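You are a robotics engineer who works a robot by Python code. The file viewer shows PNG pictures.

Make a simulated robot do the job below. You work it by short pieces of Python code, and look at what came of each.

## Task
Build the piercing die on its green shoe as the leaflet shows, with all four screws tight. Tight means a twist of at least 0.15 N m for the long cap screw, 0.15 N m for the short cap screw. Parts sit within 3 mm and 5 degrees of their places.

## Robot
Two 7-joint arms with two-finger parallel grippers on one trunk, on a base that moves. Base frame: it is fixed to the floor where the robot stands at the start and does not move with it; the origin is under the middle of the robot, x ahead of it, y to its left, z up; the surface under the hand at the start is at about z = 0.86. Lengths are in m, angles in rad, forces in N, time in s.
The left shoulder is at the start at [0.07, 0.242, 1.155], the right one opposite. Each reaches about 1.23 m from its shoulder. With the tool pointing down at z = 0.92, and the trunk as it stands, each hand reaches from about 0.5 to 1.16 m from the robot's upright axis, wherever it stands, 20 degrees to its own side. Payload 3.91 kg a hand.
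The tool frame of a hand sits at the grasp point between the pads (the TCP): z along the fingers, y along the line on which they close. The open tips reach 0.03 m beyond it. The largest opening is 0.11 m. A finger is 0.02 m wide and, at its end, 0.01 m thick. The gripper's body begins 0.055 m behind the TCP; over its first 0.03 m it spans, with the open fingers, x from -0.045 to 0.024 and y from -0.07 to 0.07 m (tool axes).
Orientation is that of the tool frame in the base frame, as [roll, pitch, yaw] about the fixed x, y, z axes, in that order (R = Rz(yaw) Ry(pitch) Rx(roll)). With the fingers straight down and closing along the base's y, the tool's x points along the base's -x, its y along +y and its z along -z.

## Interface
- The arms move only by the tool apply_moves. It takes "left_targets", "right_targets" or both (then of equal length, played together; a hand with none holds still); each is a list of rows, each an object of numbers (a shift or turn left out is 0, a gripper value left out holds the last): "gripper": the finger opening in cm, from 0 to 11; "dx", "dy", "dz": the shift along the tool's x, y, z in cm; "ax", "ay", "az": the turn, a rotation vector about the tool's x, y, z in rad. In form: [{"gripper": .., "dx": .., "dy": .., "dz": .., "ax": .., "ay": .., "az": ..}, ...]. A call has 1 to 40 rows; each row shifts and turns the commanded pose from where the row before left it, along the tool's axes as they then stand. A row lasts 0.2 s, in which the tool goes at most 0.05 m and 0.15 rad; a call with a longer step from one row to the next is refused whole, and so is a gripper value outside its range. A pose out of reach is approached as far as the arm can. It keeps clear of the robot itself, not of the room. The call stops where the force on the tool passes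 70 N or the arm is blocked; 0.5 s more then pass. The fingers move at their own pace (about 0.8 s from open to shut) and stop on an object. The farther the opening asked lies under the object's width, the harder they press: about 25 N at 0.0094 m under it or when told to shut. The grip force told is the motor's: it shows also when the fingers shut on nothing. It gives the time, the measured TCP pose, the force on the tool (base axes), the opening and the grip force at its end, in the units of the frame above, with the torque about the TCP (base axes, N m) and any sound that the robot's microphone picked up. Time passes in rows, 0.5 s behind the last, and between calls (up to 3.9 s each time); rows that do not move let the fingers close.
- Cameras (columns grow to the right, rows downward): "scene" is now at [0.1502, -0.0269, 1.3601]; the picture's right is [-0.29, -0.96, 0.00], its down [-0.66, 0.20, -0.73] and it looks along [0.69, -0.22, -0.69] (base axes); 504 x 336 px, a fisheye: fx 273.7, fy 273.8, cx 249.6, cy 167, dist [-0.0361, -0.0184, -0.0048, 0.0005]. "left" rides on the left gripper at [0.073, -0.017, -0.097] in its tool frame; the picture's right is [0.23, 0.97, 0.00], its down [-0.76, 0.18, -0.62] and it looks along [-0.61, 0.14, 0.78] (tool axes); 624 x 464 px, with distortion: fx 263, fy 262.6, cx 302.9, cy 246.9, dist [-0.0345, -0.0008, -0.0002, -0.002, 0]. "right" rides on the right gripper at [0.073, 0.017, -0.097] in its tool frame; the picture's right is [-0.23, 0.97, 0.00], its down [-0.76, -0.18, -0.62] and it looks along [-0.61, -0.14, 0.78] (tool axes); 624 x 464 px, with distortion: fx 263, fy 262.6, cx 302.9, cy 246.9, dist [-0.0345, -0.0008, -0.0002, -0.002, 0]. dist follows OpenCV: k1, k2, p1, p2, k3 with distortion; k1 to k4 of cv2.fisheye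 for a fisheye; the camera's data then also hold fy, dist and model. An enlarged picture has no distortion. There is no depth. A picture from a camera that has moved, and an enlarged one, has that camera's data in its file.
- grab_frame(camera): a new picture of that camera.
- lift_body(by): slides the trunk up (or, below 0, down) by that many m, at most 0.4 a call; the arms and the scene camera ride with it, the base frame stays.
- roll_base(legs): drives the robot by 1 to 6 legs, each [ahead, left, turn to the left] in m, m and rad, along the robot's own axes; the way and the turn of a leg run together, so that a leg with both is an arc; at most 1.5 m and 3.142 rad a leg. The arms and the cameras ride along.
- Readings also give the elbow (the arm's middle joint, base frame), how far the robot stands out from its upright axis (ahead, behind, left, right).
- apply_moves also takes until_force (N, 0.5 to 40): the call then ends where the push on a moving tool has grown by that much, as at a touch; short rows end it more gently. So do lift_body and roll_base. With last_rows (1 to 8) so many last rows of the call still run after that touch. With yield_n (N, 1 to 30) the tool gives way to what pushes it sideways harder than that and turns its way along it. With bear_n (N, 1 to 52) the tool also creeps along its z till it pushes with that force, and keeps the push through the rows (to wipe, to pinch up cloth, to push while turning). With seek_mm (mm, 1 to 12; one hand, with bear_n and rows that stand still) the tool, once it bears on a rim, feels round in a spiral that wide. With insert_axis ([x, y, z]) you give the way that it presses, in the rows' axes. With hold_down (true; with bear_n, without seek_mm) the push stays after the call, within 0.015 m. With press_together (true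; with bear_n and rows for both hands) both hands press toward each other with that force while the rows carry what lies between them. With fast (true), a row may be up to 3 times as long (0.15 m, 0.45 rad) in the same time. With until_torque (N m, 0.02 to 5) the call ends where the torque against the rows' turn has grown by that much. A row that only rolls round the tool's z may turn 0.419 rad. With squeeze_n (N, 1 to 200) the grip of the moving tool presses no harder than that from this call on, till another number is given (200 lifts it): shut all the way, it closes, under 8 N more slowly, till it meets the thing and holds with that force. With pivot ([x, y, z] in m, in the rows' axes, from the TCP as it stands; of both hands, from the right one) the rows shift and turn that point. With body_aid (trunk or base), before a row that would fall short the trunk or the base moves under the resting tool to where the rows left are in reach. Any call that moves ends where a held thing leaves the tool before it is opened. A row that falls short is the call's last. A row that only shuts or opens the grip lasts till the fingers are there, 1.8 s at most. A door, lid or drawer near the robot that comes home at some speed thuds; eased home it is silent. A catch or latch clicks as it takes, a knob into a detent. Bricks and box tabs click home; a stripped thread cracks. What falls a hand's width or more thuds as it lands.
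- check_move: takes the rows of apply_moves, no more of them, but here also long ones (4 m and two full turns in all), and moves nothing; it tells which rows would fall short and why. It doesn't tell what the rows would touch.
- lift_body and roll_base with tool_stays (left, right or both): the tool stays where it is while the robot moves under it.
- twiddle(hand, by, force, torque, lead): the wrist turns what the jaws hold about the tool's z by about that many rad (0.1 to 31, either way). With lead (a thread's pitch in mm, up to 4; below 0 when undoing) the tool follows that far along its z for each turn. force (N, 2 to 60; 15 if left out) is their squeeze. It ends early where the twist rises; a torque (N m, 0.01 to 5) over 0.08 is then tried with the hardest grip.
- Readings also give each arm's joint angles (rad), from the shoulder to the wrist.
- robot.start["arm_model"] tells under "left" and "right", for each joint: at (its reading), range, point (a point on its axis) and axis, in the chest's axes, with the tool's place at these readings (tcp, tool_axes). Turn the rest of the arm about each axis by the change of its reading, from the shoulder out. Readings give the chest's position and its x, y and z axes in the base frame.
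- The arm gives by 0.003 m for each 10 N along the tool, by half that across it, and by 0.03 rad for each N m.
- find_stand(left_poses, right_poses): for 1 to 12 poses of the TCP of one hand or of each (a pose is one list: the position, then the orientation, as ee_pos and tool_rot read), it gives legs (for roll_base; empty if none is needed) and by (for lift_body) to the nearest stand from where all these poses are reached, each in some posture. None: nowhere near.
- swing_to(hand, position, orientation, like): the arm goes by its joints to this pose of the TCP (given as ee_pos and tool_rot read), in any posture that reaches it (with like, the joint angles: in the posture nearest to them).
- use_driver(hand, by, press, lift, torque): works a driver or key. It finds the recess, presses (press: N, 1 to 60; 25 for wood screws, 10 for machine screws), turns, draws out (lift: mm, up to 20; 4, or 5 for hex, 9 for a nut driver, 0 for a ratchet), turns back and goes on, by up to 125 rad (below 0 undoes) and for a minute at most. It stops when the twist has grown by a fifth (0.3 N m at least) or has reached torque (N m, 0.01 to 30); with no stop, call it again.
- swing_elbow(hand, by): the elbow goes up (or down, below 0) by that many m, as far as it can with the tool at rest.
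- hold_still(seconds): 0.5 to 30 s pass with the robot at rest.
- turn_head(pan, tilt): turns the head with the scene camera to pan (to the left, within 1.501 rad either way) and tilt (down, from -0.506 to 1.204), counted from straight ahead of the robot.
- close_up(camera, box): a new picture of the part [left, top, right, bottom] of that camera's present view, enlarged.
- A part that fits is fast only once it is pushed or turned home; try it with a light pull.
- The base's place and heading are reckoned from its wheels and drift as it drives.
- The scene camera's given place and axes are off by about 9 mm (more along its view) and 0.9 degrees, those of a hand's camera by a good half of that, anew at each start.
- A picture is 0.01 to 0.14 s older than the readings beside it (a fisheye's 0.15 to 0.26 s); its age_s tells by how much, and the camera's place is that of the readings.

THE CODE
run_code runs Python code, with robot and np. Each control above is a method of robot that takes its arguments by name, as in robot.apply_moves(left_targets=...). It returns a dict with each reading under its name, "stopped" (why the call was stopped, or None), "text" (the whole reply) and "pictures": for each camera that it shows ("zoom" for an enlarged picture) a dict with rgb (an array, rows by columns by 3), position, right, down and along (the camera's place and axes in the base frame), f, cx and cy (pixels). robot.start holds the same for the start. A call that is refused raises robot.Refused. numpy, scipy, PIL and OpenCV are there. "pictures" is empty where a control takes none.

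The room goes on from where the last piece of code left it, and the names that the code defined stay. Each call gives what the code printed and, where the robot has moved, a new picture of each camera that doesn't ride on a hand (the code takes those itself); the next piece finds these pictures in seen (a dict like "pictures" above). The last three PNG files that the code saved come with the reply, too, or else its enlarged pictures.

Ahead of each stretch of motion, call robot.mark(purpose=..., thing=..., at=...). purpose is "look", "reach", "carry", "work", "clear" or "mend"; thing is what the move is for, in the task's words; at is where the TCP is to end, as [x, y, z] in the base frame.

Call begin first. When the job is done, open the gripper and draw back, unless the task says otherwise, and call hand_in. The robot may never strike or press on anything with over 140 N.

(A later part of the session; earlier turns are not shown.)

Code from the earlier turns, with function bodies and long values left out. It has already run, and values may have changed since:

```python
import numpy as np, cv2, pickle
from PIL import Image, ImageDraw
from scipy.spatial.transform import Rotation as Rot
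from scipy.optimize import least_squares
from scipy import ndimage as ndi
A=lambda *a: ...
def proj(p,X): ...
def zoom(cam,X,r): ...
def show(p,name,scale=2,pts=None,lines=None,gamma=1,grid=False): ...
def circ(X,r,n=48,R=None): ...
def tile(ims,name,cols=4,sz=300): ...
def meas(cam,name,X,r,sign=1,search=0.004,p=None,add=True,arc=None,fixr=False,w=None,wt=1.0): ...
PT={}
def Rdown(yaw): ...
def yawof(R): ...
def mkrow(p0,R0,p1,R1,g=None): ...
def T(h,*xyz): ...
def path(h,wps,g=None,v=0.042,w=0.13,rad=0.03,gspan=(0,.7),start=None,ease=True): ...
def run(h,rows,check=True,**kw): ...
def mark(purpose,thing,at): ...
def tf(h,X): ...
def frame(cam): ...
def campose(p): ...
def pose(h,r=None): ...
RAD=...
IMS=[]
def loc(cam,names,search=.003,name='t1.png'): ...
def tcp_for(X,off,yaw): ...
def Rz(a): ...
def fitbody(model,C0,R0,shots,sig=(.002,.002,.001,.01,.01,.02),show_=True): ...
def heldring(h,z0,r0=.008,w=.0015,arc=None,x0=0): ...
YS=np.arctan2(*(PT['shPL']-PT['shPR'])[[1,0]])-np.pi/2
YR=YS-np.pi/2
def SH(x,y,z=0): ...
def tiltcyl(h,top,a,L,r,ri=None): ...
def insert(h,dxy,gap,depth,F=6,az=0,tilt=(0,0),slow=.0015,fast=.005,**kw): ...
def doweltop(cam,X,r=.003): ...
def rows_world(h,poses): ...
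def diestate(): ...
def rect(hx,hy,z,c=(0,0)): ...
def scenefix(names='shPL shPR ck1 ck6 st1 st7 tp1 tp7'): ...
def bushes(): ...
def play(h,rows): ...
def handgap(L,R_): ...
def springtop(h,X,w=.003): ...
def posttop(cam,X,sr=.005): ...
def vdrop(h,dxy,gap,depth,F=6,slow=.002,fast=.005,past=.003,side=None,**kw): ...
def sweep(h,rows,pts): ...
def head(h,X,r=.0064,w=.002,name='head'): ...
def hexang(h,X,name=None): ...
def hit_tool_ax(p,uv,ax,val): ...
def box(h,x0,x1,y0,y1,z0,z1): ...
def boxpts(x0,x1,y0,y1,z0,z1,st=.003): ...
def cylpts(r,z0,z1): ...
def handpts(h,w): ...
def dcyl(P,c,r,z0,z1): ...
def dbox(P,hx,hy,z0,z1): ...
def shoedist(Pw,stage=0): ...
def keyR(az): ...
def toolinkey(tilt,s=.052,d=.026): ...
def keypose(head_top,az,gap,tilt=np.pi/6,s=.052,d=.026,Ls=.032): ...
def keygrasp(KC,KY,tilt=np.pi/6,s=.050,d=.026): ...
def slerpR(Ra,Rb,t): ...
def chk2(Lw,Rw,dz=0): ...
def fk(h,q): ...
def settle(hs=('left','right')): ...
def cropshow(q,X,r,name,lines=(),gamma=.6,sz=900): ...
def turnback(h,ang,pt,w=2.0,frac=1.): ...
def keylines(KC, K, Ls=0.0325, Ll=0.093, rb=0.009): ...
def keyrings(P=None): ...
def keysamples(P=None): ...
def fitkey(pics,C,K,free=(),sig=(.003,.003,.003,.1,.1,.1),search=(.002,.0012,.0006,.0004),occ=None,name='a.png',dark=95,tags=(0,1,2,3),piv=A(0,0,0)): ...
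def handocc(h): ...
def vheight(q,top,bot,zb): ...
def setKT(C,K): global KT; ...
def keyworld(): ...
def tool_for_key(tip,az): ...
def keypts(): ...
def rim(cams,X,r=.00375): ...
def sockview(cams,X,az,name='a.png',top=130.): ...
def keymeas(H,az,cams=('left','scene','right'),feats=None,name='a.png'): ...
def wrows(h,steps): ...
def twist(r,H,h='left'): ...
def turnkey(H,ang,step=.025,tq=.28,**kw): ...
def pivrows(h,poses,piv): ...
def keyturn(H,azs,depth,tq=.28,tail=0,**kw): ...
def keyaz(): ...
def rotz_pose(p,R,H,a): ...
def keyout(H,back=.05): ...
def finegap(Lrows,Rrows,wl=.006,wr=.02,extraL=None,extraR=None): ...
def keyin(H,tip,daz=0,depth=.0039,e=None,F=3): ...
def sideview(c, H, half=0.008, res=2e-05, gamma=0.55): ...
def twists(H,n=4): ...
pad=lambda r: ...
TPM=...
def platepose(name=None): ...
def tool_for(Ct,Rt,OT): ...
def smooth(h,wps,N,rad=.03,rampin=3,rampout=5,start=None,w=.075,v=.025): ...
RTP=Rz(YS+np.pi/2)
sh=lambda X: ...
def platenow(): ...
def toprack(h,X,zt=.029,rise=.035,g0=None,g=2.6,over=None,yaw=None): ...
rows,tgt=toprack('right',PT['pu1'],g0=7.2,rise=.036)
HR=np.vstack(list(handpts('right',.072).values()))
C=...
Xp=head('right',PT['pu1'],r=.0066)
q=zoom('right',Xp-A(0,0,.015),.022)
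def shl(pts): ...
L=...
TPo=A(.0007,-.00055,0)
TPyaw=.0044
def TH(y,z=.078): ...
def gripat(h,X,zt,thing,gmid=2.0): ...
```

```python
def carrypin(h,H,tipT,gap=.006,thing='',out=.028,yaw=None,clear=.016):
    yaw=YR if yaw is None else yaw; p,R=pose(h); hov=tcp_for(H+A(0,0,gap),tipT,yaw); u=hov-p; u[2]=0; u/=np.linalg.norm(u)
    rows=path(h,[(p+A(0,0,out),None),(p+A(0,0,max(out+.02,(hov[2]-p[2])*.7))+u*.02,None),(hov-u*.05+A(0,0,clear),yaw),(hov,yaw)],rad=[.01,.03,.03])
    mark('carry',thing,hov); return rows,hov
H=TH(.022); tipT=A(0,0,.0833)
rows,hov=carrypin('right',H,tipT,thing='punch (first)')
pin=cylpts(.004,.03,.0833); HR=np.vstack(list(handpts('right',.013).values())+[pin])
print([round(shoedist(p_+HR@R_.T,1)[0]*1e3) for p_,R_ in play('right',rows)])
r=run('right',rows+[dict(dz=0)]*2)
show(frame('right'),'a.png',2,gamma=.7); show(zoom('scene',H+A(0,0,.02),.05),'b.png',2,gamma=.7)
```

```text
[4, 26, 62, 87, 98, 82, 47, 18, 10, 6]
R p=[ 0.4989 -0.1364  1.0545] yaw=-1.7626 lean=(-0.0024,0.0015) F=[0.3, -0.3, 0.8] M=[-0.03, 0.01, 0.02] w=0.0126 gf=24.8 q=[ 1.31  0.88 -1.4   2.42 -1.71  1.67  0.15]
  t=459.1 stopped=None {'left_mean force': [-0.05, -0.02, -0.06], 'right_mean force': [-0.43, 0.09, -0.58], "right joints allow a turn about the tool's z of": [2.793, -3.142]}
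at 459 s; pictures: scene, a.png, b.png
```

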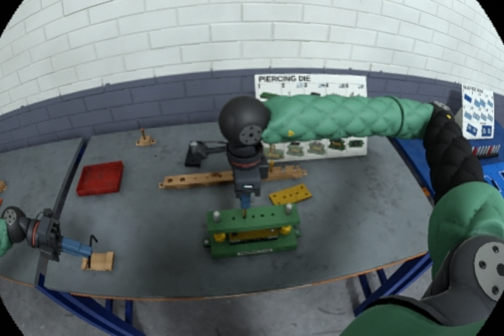

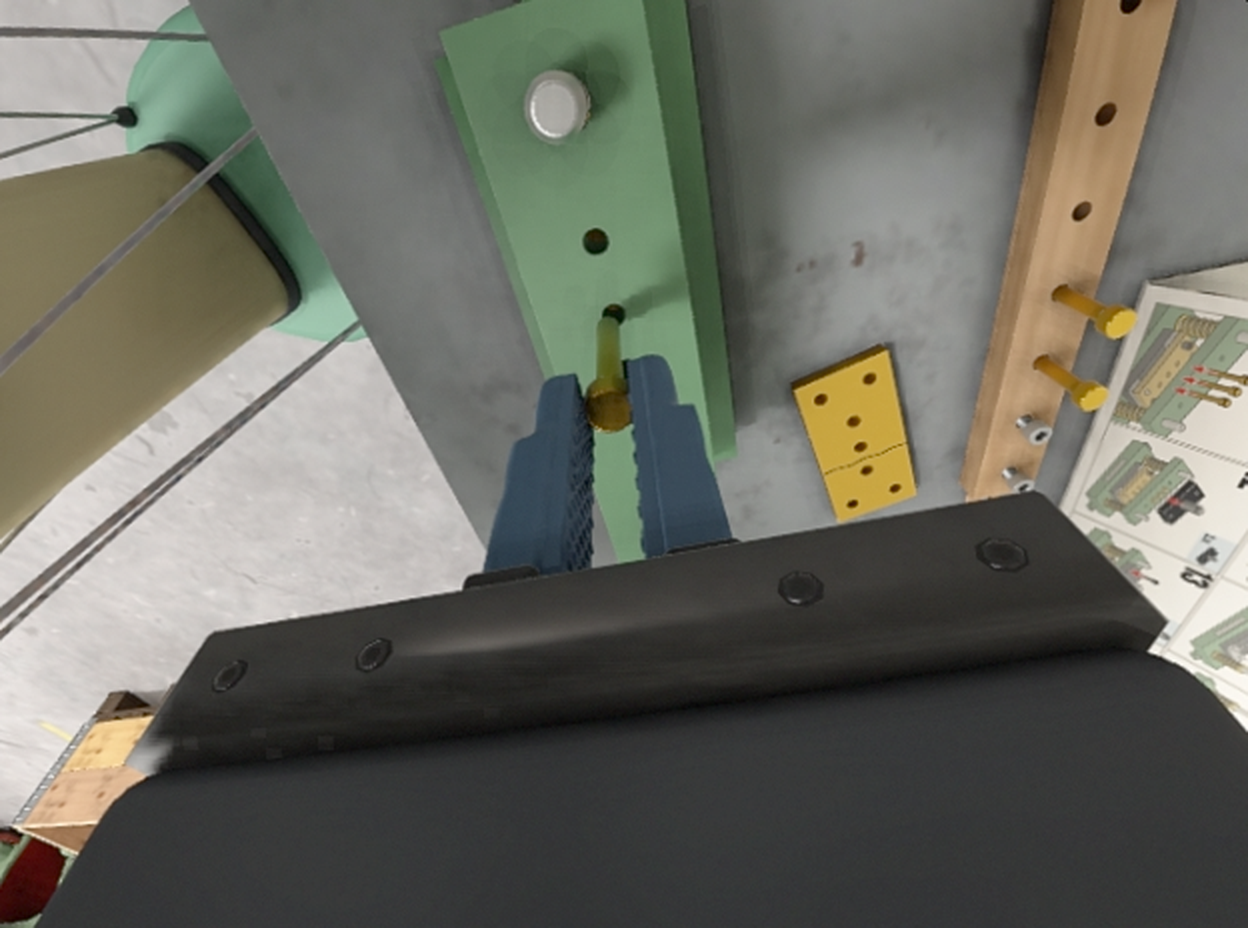

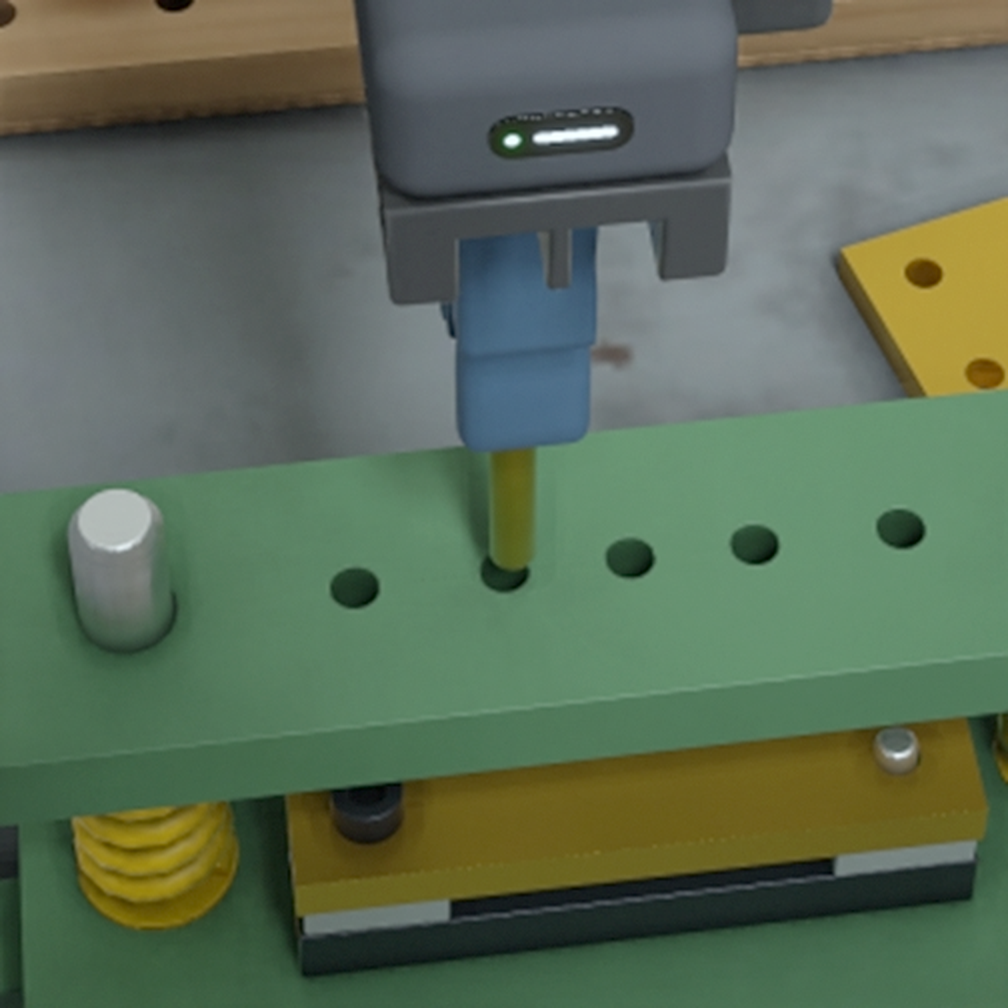

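```python
src='''
def quiet(f,*a,**k):
    import io,contextlib
    with contextlib.redirect_stdout(io.StringIO()) as so: o=f(*a,**k)
    print('\\n'.join(l for l in so.getvalue().split('\\n') if 'pnp' in l)); return o
def fitpin(h,tip,u,r,span,cams=None,search=(.002,.001,.0005,.0004),name='a.png',holes=(),cham=0.,tipw=1.):
    """round pin: tip = centre of its lower end, u = unit axis pointing up; span = {cam:(from,to)} along the axis"""
    cams=cams or list(span); tip=np.array(tip,float); u=np.array(u,float); t0,u0=tip.copy(),u.copy(); x=np.zeros(5)
    pics=[zoom(c,tip+u*.012,.022 if c!='scene' else .03) for c in cams]
    def cur(x): v=u0+A(x[3],x[4],0); return t0+x[:3],v/np.linalg.norm(v)
    def pts(p,t,v):
        c,_=campose(p); w=t-c; w-=v*(w@v); D=np.linalg.norm(w); w/=D; s=np.cross(v,w); k=r/D; P=[];N=[]
        for sg in (1,-1):
            n=sg*s*np.sqrt(1-k*k)-w*k
            for z in np.linspace(*span[p['cam']],24): P.append(t+v*z+r*n); N.append(n)
        if tipw:
            for a in np.linspace(-1.1,1.1,14): n=-w*np.cos(a)+s*np.sin(a); P.append(t+v*cham+r*n); N.append(n)
        return np.array(P),np.array(N)
    for sr in search:
        t,v=cur(x); obs=[]
        for p in pics:
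            P,N=pts(p,t,v); c,_=campose(p); pm=p['f']/np.linalg.norm(t-c); U=proj(p,P)
            n=proj(p,P+N*1e-4)-U; ax=proj(p,P+v*1e-4)-U; ax/=np.linalg.norm(ax,axis=1)[:,None]
            n[:48]-=ax[:48]*(n[:48]*ax[:48]).sum(1)[:,None]; n/=np.linalg.norm(n,axis=1)[:,None]
            g=ndi.gaussian_filter(np.asarray(p['rgb']).astype(float),(.8,.8,0)); idx=[];E=[]
            for i in range(len(P)):
                s=np.arange(-sr*pm-1.5,sr*pm+1.5,.25); uv=U[i]+s[:,None]*n[i]
                V=np.stack([ndi.map_coordinates(g[...,k],[uv[:,1],uv[:,0]],order=1,cval=np.nan) for k in range(3)],1)
                if np.isnan(V).any(): continue
                dV=np.gradient(ndi.gaussian_filter1d(V,2,axis=0),axis=0); dv=np.linalg.norm(dV,axis=1)+2*np.linalg.norm(dV-dV.mean(1)[:,None],axis=1); k=dv[1:-1].argmax()+1
                if k<2 or k>len(s)-3 or dv[k]<.5: continue
                dk=.5*(dv[k-1]-dv[k+1])/(dv[k-1]-2*dv[k]+dv[k+1]-1e-9); idx.append(i); E.append(U[i]+(s[k]+dk*.25)*n[i])
            if idx: obs.append((p,np.array(idx),np.array(E),n[idx],pm))
        def res(x,full=False):
            t,v=cur(x); R_=[((proj(p,pts(p,t,v)[0][i])-E)*n).sum(1)/pm/(.00012 if p['cam']=='scene' else .00008) for p,i,E,n,pm in obs]
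            return R_ if full else np.r_[np.concatenate(R_),x/A(.002,.002,.0007,.03,.03)]
        o=least_squares(res,x,x_scale=1e-3,loss='cauchy',f_scale=1.5); x=o.x
    t,v=cur(x); ims=[]
    for p,i,E,n,pm in obs:
        P,N=pts(p,t,v); im,inv=cropshow(p,t+v*.008,.016,None,[P[:24],P[24:48]]+([P[48:]] if tipw else [])+[circ(*hh) for hh in holes],sz=600); d=ImageDraw.Draw(im)
        o0=inv(0,0); sc=1/(inv(1,0)-o0)[0]
        for a,b in (E-o0)*sc: d.ellipse([a-1.5,b-1.5,a+1.5,b+1.5],fill=(0,255,255))
        ims.append(im)
    if name: tile(ims,name,len(ims),600 if len(ims)<3 else 500)
    print('pin: tilt (shoe axes, top leans) mrad',((v@Rz(YS))[:2]*1000).round(1),'tip in tool',(tf(h,t)*1000).round(2),'n',[len(a) for a in res(x,True)],'med',[round(float(np.median(abs(a))),2) for a in res(x,True)])
    return t,v
'''
open('/workdir/lib10.py','w').write(src); exec(src)
quiet(loc,'right','ck1 ck2 ck3 ck6 ck7 rk3 rk4',name=None); quiet(scenefix,'rk1 rk2 rk3 rk4 ck1 ck2 ck6 ck7')
C,Rb=fitbody(TPM,TH(0),Rz(YS+np.pi/2+TPyaw),[('right','tp6',1,.002,None),('scene','tp2 tp3 tp4 tp6',1,.002,None)],sig=(.002,.002,.001,.003,.003,.02),show_=False); print(sh(C),np.arctan2(Rb[1,0],Rb[0,0])-YS-np.pi/2)
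H=C+Rb@A(.022,0,0)
t,v=fitpin('right',T('right',0,0,.0833),A(0,0,1.),.004,dict(right=(.003,.026),scene=(.003,.028)),holes=[(H,.0044)])
print('tip - hole (shoe axes)',sh(t)-sh(H))
```

```text
pnp right [ 0.44 -0.01  0.23 -0.61  0.89  0.36] res mm {'ck1': 0.01, 'ck2': 0.07, 'ck3': 0.06, 'ck6': 0.07, 'ck7': 0.07, 'rk3': 0.06, 'rk4': 0.07}
pnp scene [ 0.05 -0.05 -0.01  0.1   0.1  -0.  ] res mm {'rk1': 0.13, 'rk2': 0.06, 'rk3': 0.07, 'ck1': 0.07, 'ck2': 0.08, 'ck6': 0.06, 'ck7': 0.07}
body at [ 0.4986 -0.1587  0.9656] yaw 1.3870 up [-0.2 -0.9] res {'rtp6': 0.12, 'stp2': 0.1, 'stp3': 0.11, 'stp4': 0.12, 'stp6': 0.11}
[ 0.8319 -0.5564 78.0954] 0.004329920962468314
pin: tilt (shoe axes, top leans) mrad [ -3.4 -15. ] tip in tool [ 0.59  0.04 80.17] n [62, 62] med [0.18, 1.84]
tip - hole (shoe axes) [-2.4313 -0.5607  9.0554]
at 459 s; pictures: a.png
```

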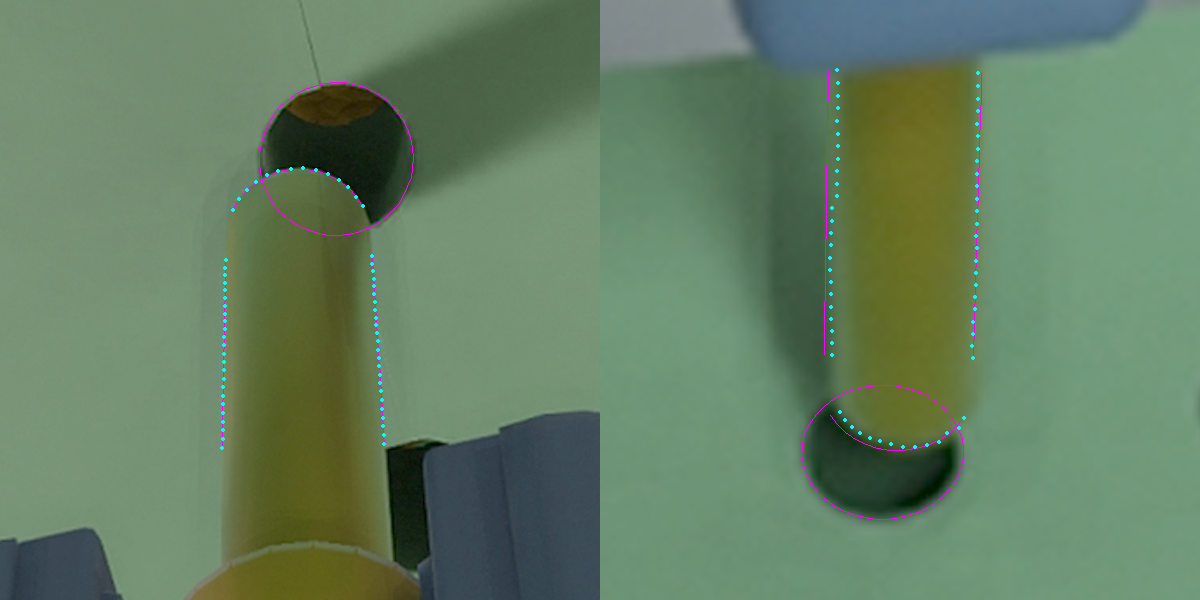

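```python
def pinmove(h,t,v,tt,vt,n=2,tail=1):
    p,R=pose(h); ax=np.cross(v,vt); D=Rot.from_rotvec(ax).as_matrix(); q=tt+D@(p-t); R1=D@R; rows=[]; pa,Ra=p,R
    for i in range(n):
        f=[.65,1][i] if n==2 else (i+1)/n; qq=p+(q-p)*f; RR=slerpR(R,R1,f); rows.append(mkrow(pa,Ra,qq,RR)); pa,Ra=qq,RR
    return rows+[dict(dz=0)]*tail,(R.T@(t-p),R.T@v)
vt=Rz(YS)@A(.008,-.010,1); vt/=np.linalg.norm(vt)
rows,PIN=pinmove('right',t,v,H+A(0,0,.003),vt)
r=run('right',rows)
TPCN,TPRN=C,Rb
def pincheck(y,span=dict(right=(.003,.026),scene=(.003,.028)),r=.004,holes='tp2 tp3 tp4 tp6',rh='tp6',zoff=0,**k):
    global PIN
    quiet(loc,'right','ck1 ck2 ck3 ck6 ck7 rk3 rk4',name=None); quiet(scenefix,'rk1 rk2 rk3 rk4 ck1 ck2 ck6 ck7')
    H=TPCN+TPRN@A(y,0,zoff); p,R=pose('right')
    t,v=fitpin('right',p+R@PIN[0],R@PIN[1],r,span,holes=[(H,.0044)],**k); PIN=(R.T@(t-p),R.T@v)
    print('tip - hole (shoe axes)',(sh(t)-sh(H)).round(2)); return t,v,H
t,v,H=pincheck(.022)
```

```text
R p=[ 0.5037 -0.1368  1.0483] yaw=-1.7636 lean=(-0.0131,-0.0015) F=[0.3, -0.1, -0.5] M=[0.04, -0.05, 0.01] w=0.0126 gf=25.3 q=[ 1.3   0.87 -1.4   2.41 -1.72  1.67  0.13]
  t=460.0 stopped=None {"right joints allow a turn about the tool's z of": [2.967, -3.142]}
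pnp right [ 0.58 -0.22 -0.03  0.5   1.56  0.18] res mm {'ck1': 0.01, 'ck2': 0.04, 'ck3': 0.05, 'ck6': 0.07, 'ck7': 0.05, 'rk3': 0.03, 'rk4': 0.06}
pnp scene [-0.03 -0.04  0.01  0.07 -0.06 -0.  ] res mm {'rk1': 0.06, 'rk2': 0.05, 'rk3': 0.05, 'ck1': 0.03, 'ck2': 0.04, 'ck6': 0.11, 'ck7': 0.0}
pin: tilt (shoe axes, top leans) mrad [13.8 19.9] tip in tool [-0.21 -0.13 82.32] n [62, 62] med [0.17, 2.16]
tip - hole (shoe axes) [ 0.52 -1.16  0.25]
at 460 s; pictures: scene, a.png
```

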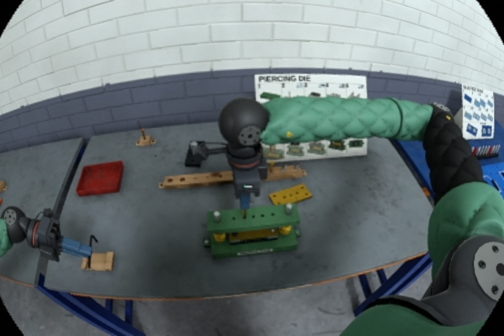

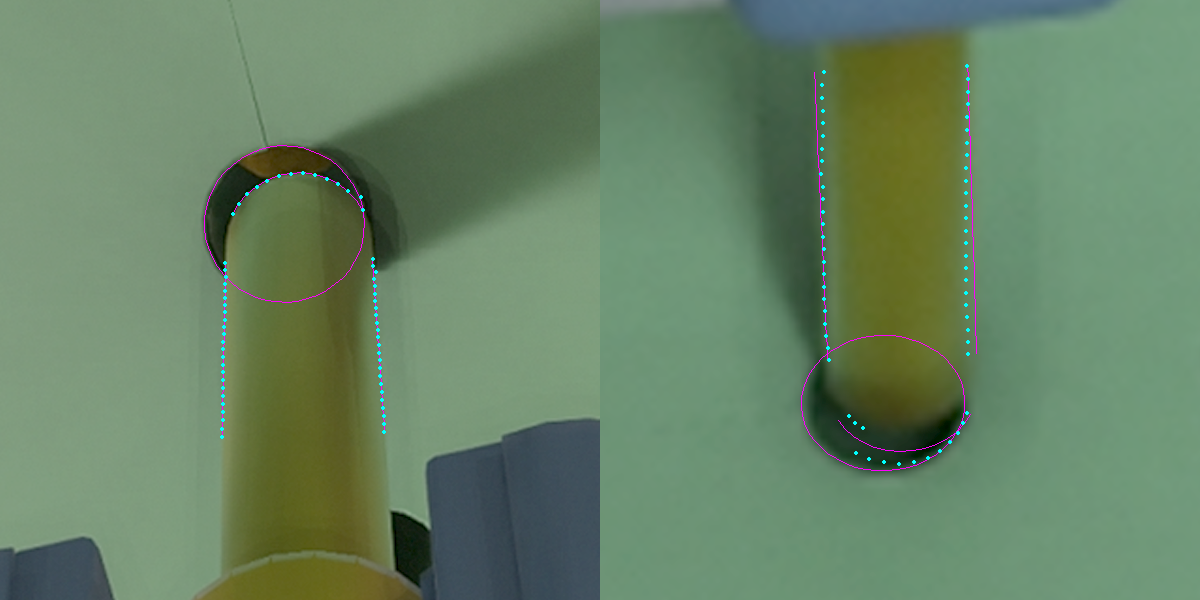

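```python
s2=open('/workdir/lib10.py').read()
s2=s2.replace("x=np.zeros(5)","x=np.zeros(8)").replace("def pts(p,t,v):","def pts(p,t,v,r=r):")
s2=s2.replace("pts(p,t,v)[0][i])","pts(p,t,v,r+x[5+cams.index(p['cam'])])[0][i])").replace("x/A(.002,.002,.0007,.03,.03)","x/A(.002,.002,.0005,.02,.02,.0002,.0002,.0002)")
open('/workdir/lib10.py','w').write(s2); exec(s2)
p,R=pose('right'); PIN=(A(.0005,0,.0802),R.T@vt)
print('prior',sh(p+R@PIN[0])-sh(H))
t,v,H=pincheck(.022,search=(.0006,.0005,.0004))
```

```text
prior [ 0.6708 -0.4493  2.3638]
pnp right [ 0.59 -0.23 -0.01  0.5   1.55  0.21] res mm {'ck1': 0.01, 'ck2': 0.04, 'ck3': 0.05, 'ck6': 0.07, 'ck7': 0.05, 'rk3': 0.02, 'rk4': 0.08}
pnp scene [-0.03 -0.03  0.    0.06 -0.07 -0.  ] res mm {'rk1': 0.05, 'rk2': 0.1, 'rk3': 0.05, 'ck1': 0.05, 'ck2': 0.02, 'ck6': 0.1, 'ck7': 0.01}
pin: tilt (shoe axes, top leans) mrad [ 7.  -9.7] tip in tool [ 0.36 -0.02 80.64] n [62, 62] med [0.23, 0.5]
tip - hole (shoe axes) [ 0.65 -0.6   1.9 ]
at 460 s; pictures: a.png
```

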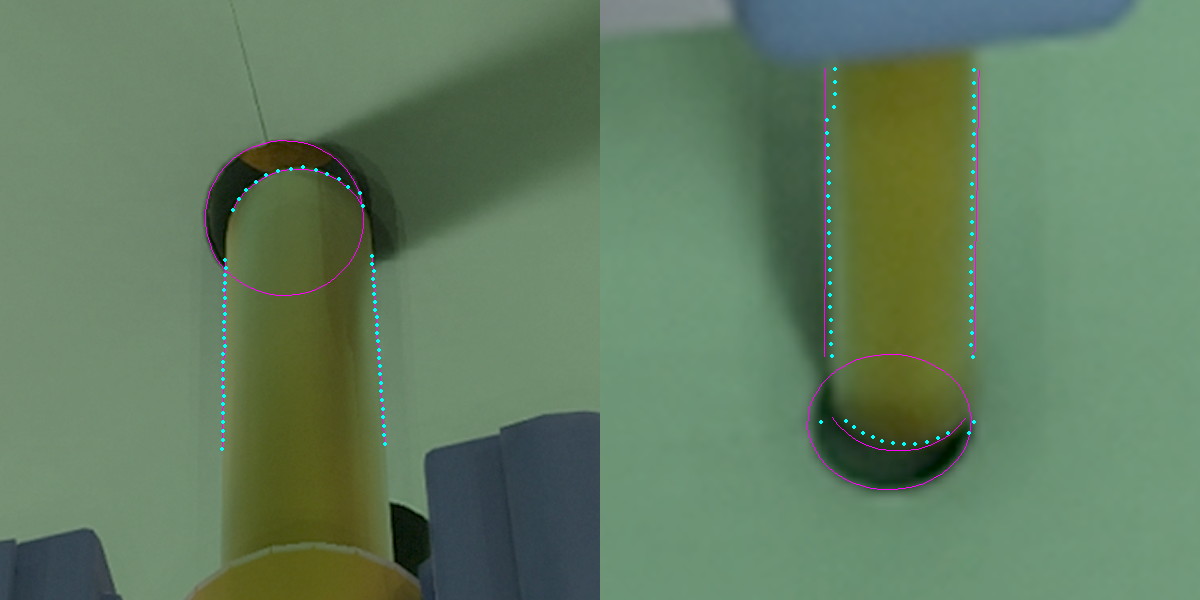

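```python
def pinin(h,e,gap,depth,drift,F=4,thing='',slowend=.004):
    """e: lateral correction (base), then down; drift: lateral shift over the whole depth"""
    e=A(e[0],e[1],0); steps=[e-A(0,0,min(.0004,gap/4))]; z=min(.0004,gap/4); zs=[]
    while z<gap+.002: z+=.0013; zs.append(z)
    end=gap+depth
    n=max(1,int(np.ceil((end-slowend-z)/.005))); zs+=list(np.linspace(z,end-slowend,n+1)[1:])
    zs+=list(np.linspace(end-slowend,end+.001,5)[1:]); z0=-steps[0][2]
    for z in zs:
        f=(max(z-gap,0)-max(z0-gap,0))/depth; steps.append(A(drift[0]*f,drift[1]*f,z0-z)); z0=z
    mark('carry',thing,pose(h)[0]+np.sum(steps,0)); return run(h,wrows(h,steps),until_force=F)
r=pinin('right',Rz(YS)@A(-.00065,.00055,0),.0021,.048,Rz(YS)@A(-.0005,.0005,0),thing='punch (first)')
def pinseat(y):
    quiet(loc,'right','ck1 ck2 ck3 ck6 ck7 rk3 rk4',name=None); p,R=pose('right'); H=TPCN+TPRN@A(y,0,0)
    print('tip - hole',(sh(p+R@PIN[0])-sh(H)).round(2))
    X=T('right',0,0,.03); cropshow(zoom('right',X,.025),X,.02,'a.png',[circ(H,.007),circ(H+A(0,0,.008),.007)],sz=700)
pinseat(.022)
```

```text
R p=[ 0.5048 -0.1364  1.0099] yaw=-1.7626 lean=(-0.0133,-0.0025) F=[-0.5, -1.5, -1.3] M=[-0.05, -0.03, 0.01] w=0.0126 gf=24.8 q=[ 1.25  0.87 -1.45  2.4  -1.8   1.64  0.13]
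  t=463.1 stopped=stopped in row 13 (right hand): the force on the tool changed by as much as was asked; the commanded pose now lies on the row's line, as far along as the tool got {"right joints allow a turn about the tool's z of": [2.967, -3.142], 'stopped in row 13 (right hand)': "the force on the tool changed by as much as was asked; the commanded pose now lies on the row's line, as far along as the tool got"}
pnp right [-0.38 -0.11 -0.23 -0.06 -0.26 -0.65] res mm {'ck3': 0.07, 'ck6': 0.06, 'ck7': 0.06, 'rk3': 0.06, 'rk4': 0.01}
tip - hole [  0.26   0.8  -35.9 ]
at 463 s; pictures: scene, a.png
```

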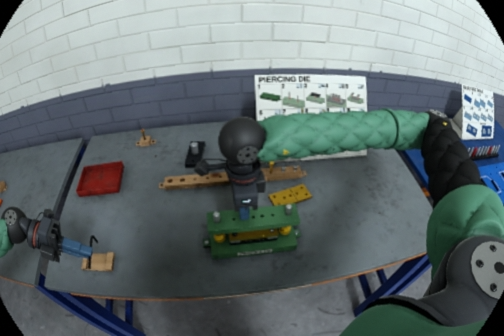

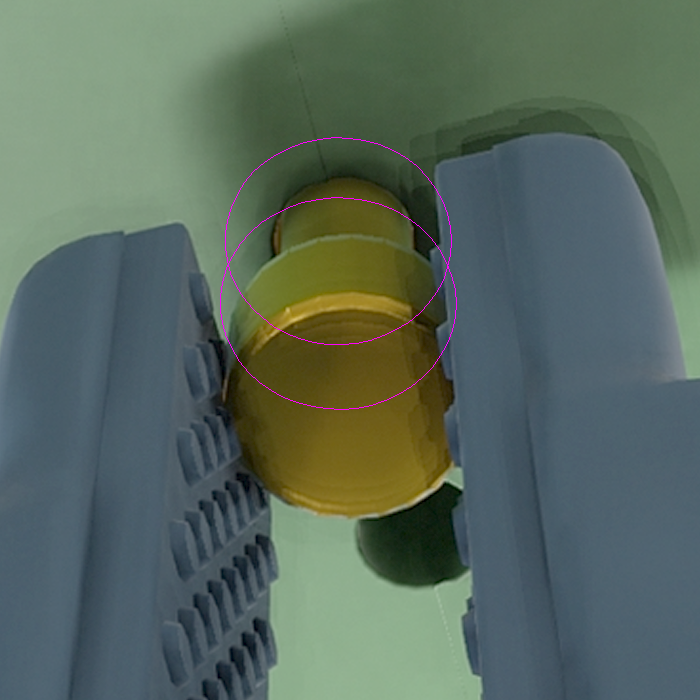

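```python
e=Rz(YS)@A(-.0007,-.0003,0)
r=run('right',wrows('right',[e+A(0,0,-.001),A(0,0,-.003),A(0,0,-.003),A(0,0,-.002)]+[A(0,0,-.0012)]*4),until_force=5)
pinseat(.022)
show(zoom('left',SH(0,.022,.045),.04),'b.png',1.5,gamma=.6)
```

```text
R p=[ 0.5043 -0.1357  1.0016] yaw=-1.7626 lean=(-0.0104,-0.0031) F=[-0.1, -1.5, 0.6] M=[-0.04, -0.04, 0.02] w=0.0126 gf=25.4 q=[ 1.24  0.87 -1.46  2.39 -1.82  1.63  0.12]
  t=465.0 stopped=stopped in row 7 (right hand): the force on the tool changed by as much as was asked; the commanded pose now lies on the row's line, as far along as the tool got {"right joints allow a turn about the tool's z of": [2.967, -3.142], 'stopped in row 7 (right hand)': "the force on the tool changed by as much as was asked; the commanded pose now lies on the row's line, as far along as the tool got"}
pnp right [-0.26 -0.05  0.19 -0.51 -0.66 -0.84] res mm {'ck6': 0.05, 'ck7': 0.06, 'rk3': 0.03, 'rk4': 0.04}
tip - hole [ -0.22   0.68 -44.75]
at 465 s; pictures: scene, a.png, b.png
```

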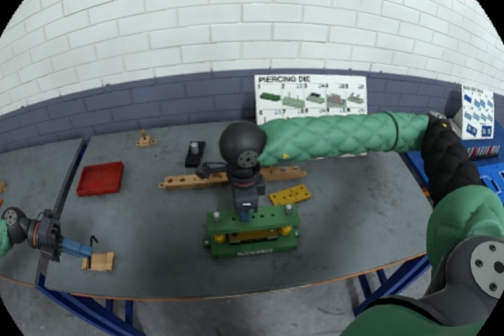

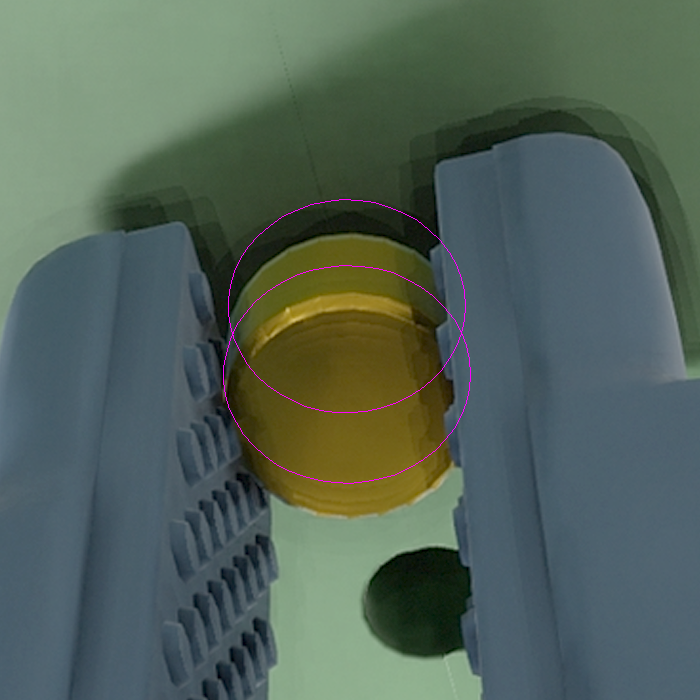

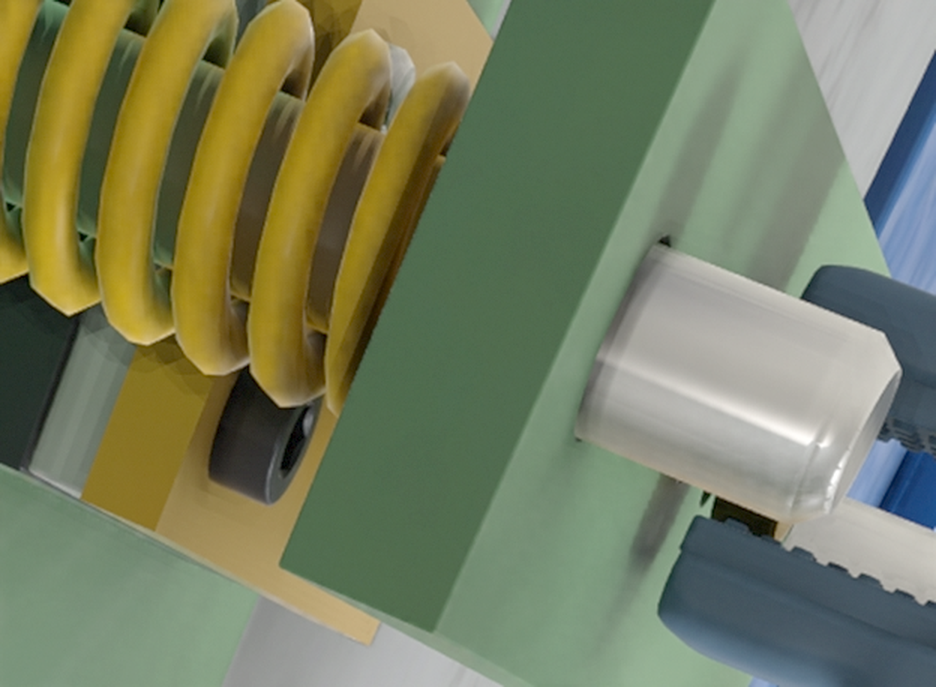

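```python
e=Rz(YS)@A(-.00018,-.00009,0)
r=run('right',wrows('right',[e+A(0,0,-.0002)]*3+[A(0,0,-.001)]*5),until_force=5)
pinseat(.022)
```

```text
R p=[ 0.5042 -0.1357  1.0016] yaw=-1.7626 lean=(-0.0104,-0.0031) F=[1.8, -1.3, 0.1] M=[-0.07, -0.02, -0.02] w=0.0126 gf=24.7 q=[ 1.24  0.87 -1.46  2.39 -1.82  1.63  0.12]
  t=466.8 stopped=stopped in row 6 (right hand): the force on the tool changed by as much as was asked; the commanded pose now lies on the row's line, as far along as the tool got {"right joints allow a turn about the tool's z of": [2.967, -3.142], 'stopped in row 6 (right hand)': "the force on the tool changed by as much as was asked; the commanded pose now lies on the row's line, as far along as the tool got"}
pnp right [-0.24 -0.06  0.17 -0.42 -0.6  -0.78] res mm {'ck6': 0.06, 'ck7': 0.06, 'rk3': 0.03, 'rk4': 0.03}
tip - hole [ -0.28   0.68 -44.75]
at 467 s; pictures: scene, a.png
```

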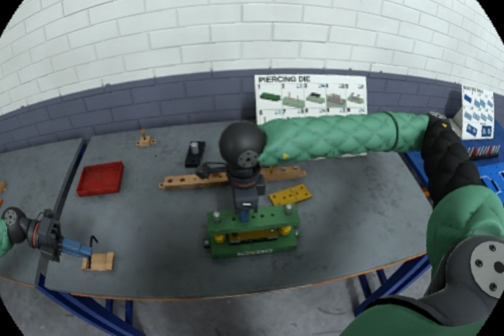

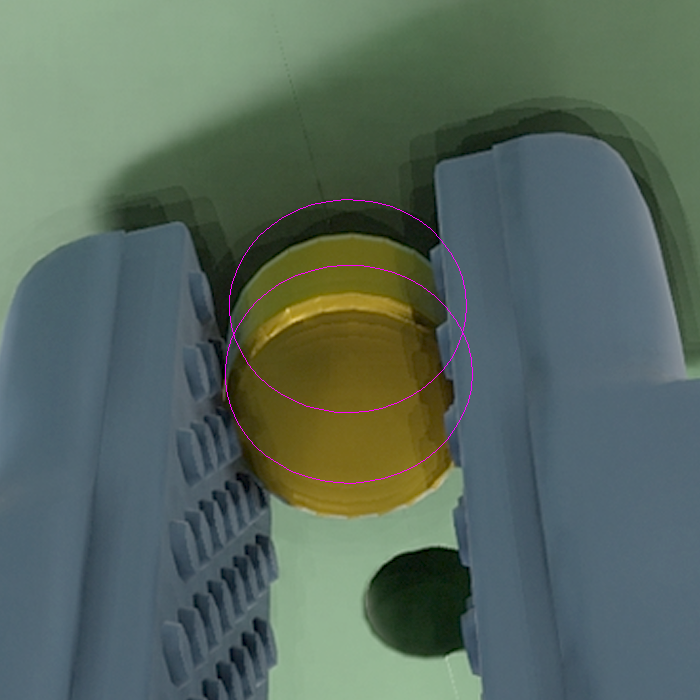

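```python
g0=TH(0)+A(0,0,.0165); p,R=pose('right')
mark('mend','green top plate: centre it',g0)
rows=[dict(gripper=6.7)]+path('right',[(A(g0[0],g0[1],p[2]-.002),YR),(g0,YR)],v=.012,rad=.008)+[dict(dz=0)]
HR=np.vstack(list(handpts('right',.067).values()))
print([round(shoedist(p_+HR@R_.T,1)[0]*1e3) for p_,R_ in play('right',rows)])
r=run('right',rows)
def topnow(rh='tp3 tp4 tp6',shs='tp2 tp6'):
    quiet(loc,'right','ck1 ck2 ck3 ck6 ck7 rk3 rk4',name=None); quiet(scenefix,'rk1 rk2 rk3 rk4 ck1 ck2 ck6 ck7')
    C,Rb=fitbody(TPM,TH(0),Rz(YS+np.pi/2+TPyaw),[('right',rh,1,.002,None),('scene',shs,1,.002,None)],sig=(.002,.002,.0005,.003,.003,.02),show_=False)
    print('top plate',sh(C).round(2),'yaw mrad %.1f'%((np.arctan2(Rb[1,0],Rb[0,0])-YS-np.pi/2)*1e3),'in tool',(tf('right',C)*1e3).round(2)); return C,Rb
C,Rb=topnow()
X=TH(.022)+A(0,0,.008); cropshow(zoom('right',X,.025),X,.02,'a.png',[circ(TH(.022),.0067),circ(X,.0067)],sz=700)
```

```text
[8, 8, 7, 7, 5, 5, 5, 5]
R p=[ 0.4994 -0.1573  0.9815] yaw=-1.7616 lean=(-0.0059,0.0042) F=[-0.1, 0.3, 0.6] M=[0.0, 0.04, 0.02] w=0.0669 gf=0.1 q=[ 1.2   0.93 -1.47  2.4  -1.86  1.6   0.08]
  t=468.8 stopped=None {"right joints allow a turn about the tool's z of": [2.967, -3.142]}
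pnp right [-0.28 -0.02  0.22  0.06 -1.    0.08] res mm {'ck6': 0.04, 'ck7': 0.05, 'rk4': 0.02}
pnp scene [-0.03 -0.05  0.01  0.09 -0.05 -0.01] res mm {'rk1': 0.02, 'ck1': 0.07, 'ck2': 0.13, 'ck7': 0.05}
body at [ 0.4989 -0.1588  0.9651] yaw 1.3873 up [0.1 0.3] res {'rtp3': 0.03, 'rtp4': 0.07, 'rtp6': 0.03, 'stp2': 0.08, 'stp6': 0.06}
top plate [ 1.1  -0.56 77.57] yaw mrad 4.6 in tool [-0.58  0.78 16.5 ]
at 469 s; pictures: scene, a.png
```

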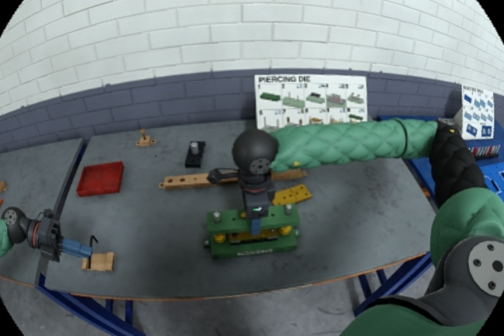

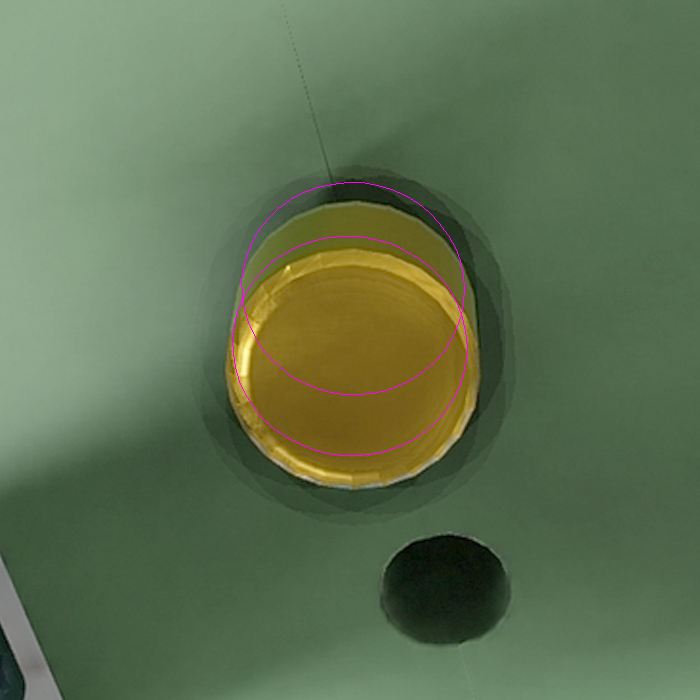

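```python
p,R=pose('right'); print(sh(p))
e=Rz(YS)@A(-.0002,.0005,0)
rows=[dict(gripper=0.)]+wrows('right',[A(0,0,.002),A(0,0,.002),e])+[dict(dz=0)]*2
rows[3]['az']=-.002
r=run('right',rows); print(r['right_mean force'])
C,Rb=topnow()
X=C+Rb@A(.022,0,.008); cropshow(zoom('right',X,.025),X,.02,'a.png',[circ(X-A(0,0,.008),.007),circ(X,.007)],sz=700)
```

```text
[ 0.4254 -0.0526 94.0775]
R p=[ 0.4998 -0.1571  0.9818] yaw=-1.7616 lean=(-0.0065,0.0013) F=[0.8, -0.6, -12.5] M=[0.0, -0.06, -0.02] w=0.0560 gf=24.7 q=[ 1.2   0.92 -1.47  2.4  -1.86  1.6   0.08]
  t=470.4 stopped=None {'left_mean force': [-0.13, -0.42, -0.36], 'right_mean force': [0.61, -0.75, -12.16], "right joints allow a turn about the tool's z of": [2.967, -3.142]}
[0.61, -0.75, -12.16]
pnp right [-0.08 -0.12  0.18  0.25 -0.56  0.04] res mm {'ck6': 0.05, 'ck7': 0.04, 'rk4': 0.03}
pnp scene [ 0.   -0.03  0.    0.06  0.01 -0.01] res mm {'ck1': 0.01, 'ck2': 0.11, 'ck7': 0.04}
body at [ 0.4983 -0.1585  0.9652] yaw 1.3844 up [-0.1 -0.5] res {'rtp3': 0.03, 'rtp4': 0.06, 'rtp6': 0.02, 'stp2': 0.09, 'stp6': 0.03}
top plate [ 0.52 -0.42 77.7 ] yaw mrad 1.7 in tool [-0.64 -0.1  16.72]
at 470 s; pictures: scene, a.png
```

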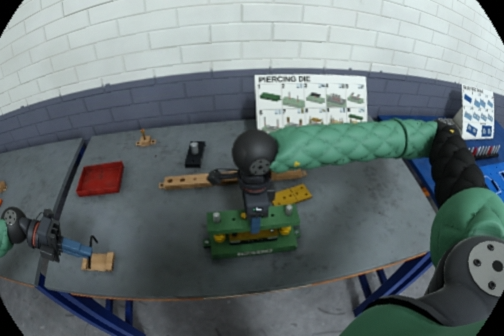

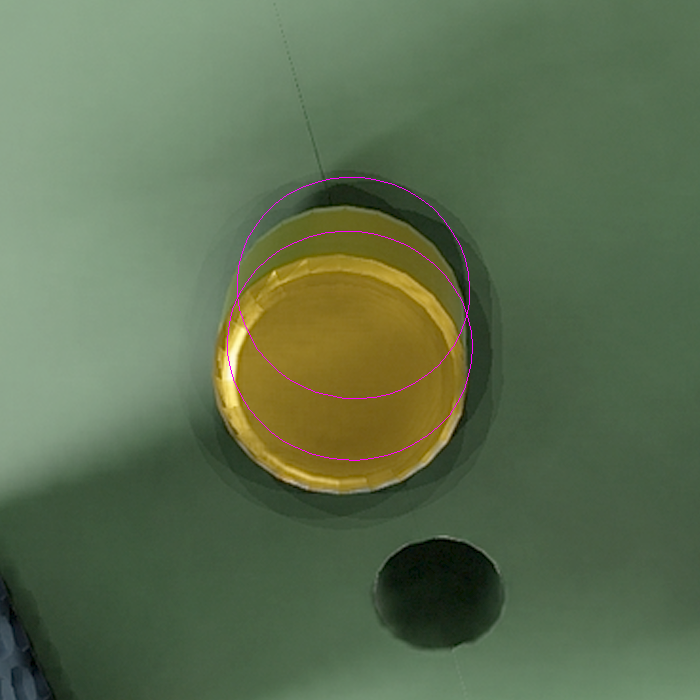

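```python
e=Rz(YS)@A(-.0005,.00045,0)
r=run('right',wrows('right',[e])+[dict(dz=0)]*2); print(r['right_mean force'])
C,Rb=topnow()
X=C+Rb@A(.022,0,.008); cropshow(zoom('right',X,.025),X,.02,'a.png',[circ(X-A(0,0,.008),.007),circ(X,.007)],sz=700)
```

```text
R p=[ 0.498  -0.1569  0.9823] yaw=-1.7616 lean=(-0.0065,0.0013) F=[1.4, -0.5, -14.0] M=[-0.02, -0.04, 0.03] w=0.0560 gf=24.8 q=[ 1.2   0.92 -1.47  2.41 -1.86  1.6   0.09]
  t=471.0 stopped=None {'left_mean force': [-0.03, -0.08, -0.07], 'right_mean force': [0.81, -0.05, -13.5], "right joints allow a turn about the tool's z of": [2.967, -3.142]}
[0.81, -0.05, -13.5]
pnp right [ 0.01 -0.18  0.29  0.57 -0.71  0.39] res mm {'ck6': 0.05, 'ck7': 0.04, 'rk4': 0.07}
pnp scene [ 0.01 -0.04 -0.    0.07  0.02 -0.01] res mm {'rk1': 0.06, 'ck1': 0.05, 'ck2': 0.11, 'ck7': 0.01}
body at [ 0.4974 -0.158   0.9653] yaw 1.3842 up [0. 0.] res {'rtp3': 0.02, 'rtp4': 0.05, 'rtp6': 0.03, 'stp2': 0.09, 'stp6': 0.01}
top plate [-0.49 -0.08 77.77] yaw mrad 1.5 in tool [-0.61 -0.1  16.71]
at 471 s; pictures: scene, a.png
```

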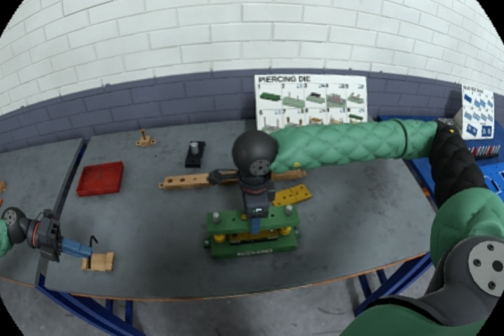

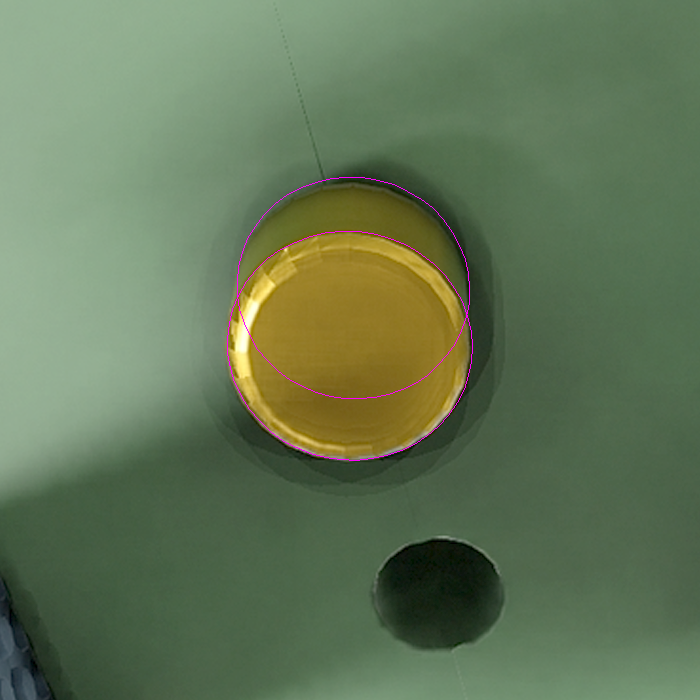

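```python
e=Rz(YS)@A(.0004,.00005,0)
r=run('right',wrows('right',[e,A(0,0,0),A(0,0,-.002),A(0,0,-.002)])+[dict(dz=0)]*2); print(r['right_mean force'])
C,Rb=topnow()
```

```text
R p=[ 0.4983 -0.1587  0.9809] yaw=-1.7606 lean=(-0.0090,0.0038) F=[-3.3, -0.3, 0.1] M=[0.04, 0.04, -0.02] w=0.0560 gf=25.3 q=[ 1.2   0.92 -1.47  2.4  -1.86  1.6   0.08]
  t=472.3 stopped=None {'left_mean force': [-0.04, -0.15, 0.01], 'right_mean force': [-3.13, -0.82, -0.12], "right joints allow a turn about the tool's z of": [2.967, -3.142]}
[-3.13, -0.82, -0.12]
pnp right [ 0.05 -0.23  0.18  0.14 -0.19 -0.44] res mm {'ck6': 0.06, 'ck7': 0.02, 'rk4': 0.05}
pnp scene [ 0.01 -0.07  0.    0.14  0.03 -0.01] res mm {'rk1': 0.12, 'ck1': 0.09, 'ck2': 0.15, 'ck7': 0.02}
body at [ 0.498  -0.1584  0.9653] yaw 1.3856 up [-0.1 -0.7] res {'rtp3': 0.05, 'rtp4': 0.11, 'rtp6': 0.02, 'stp2': 0.37, 'stp6': 0.34}
top plate [ 0.15 -0.34 77.85] yaw mrad 3.0 in tool [-0.63 -0.15 16.84]
at 472 s; pictures: scene, 4232_zoom.png, 4234_zoom.png, 4236_zoom.png
```

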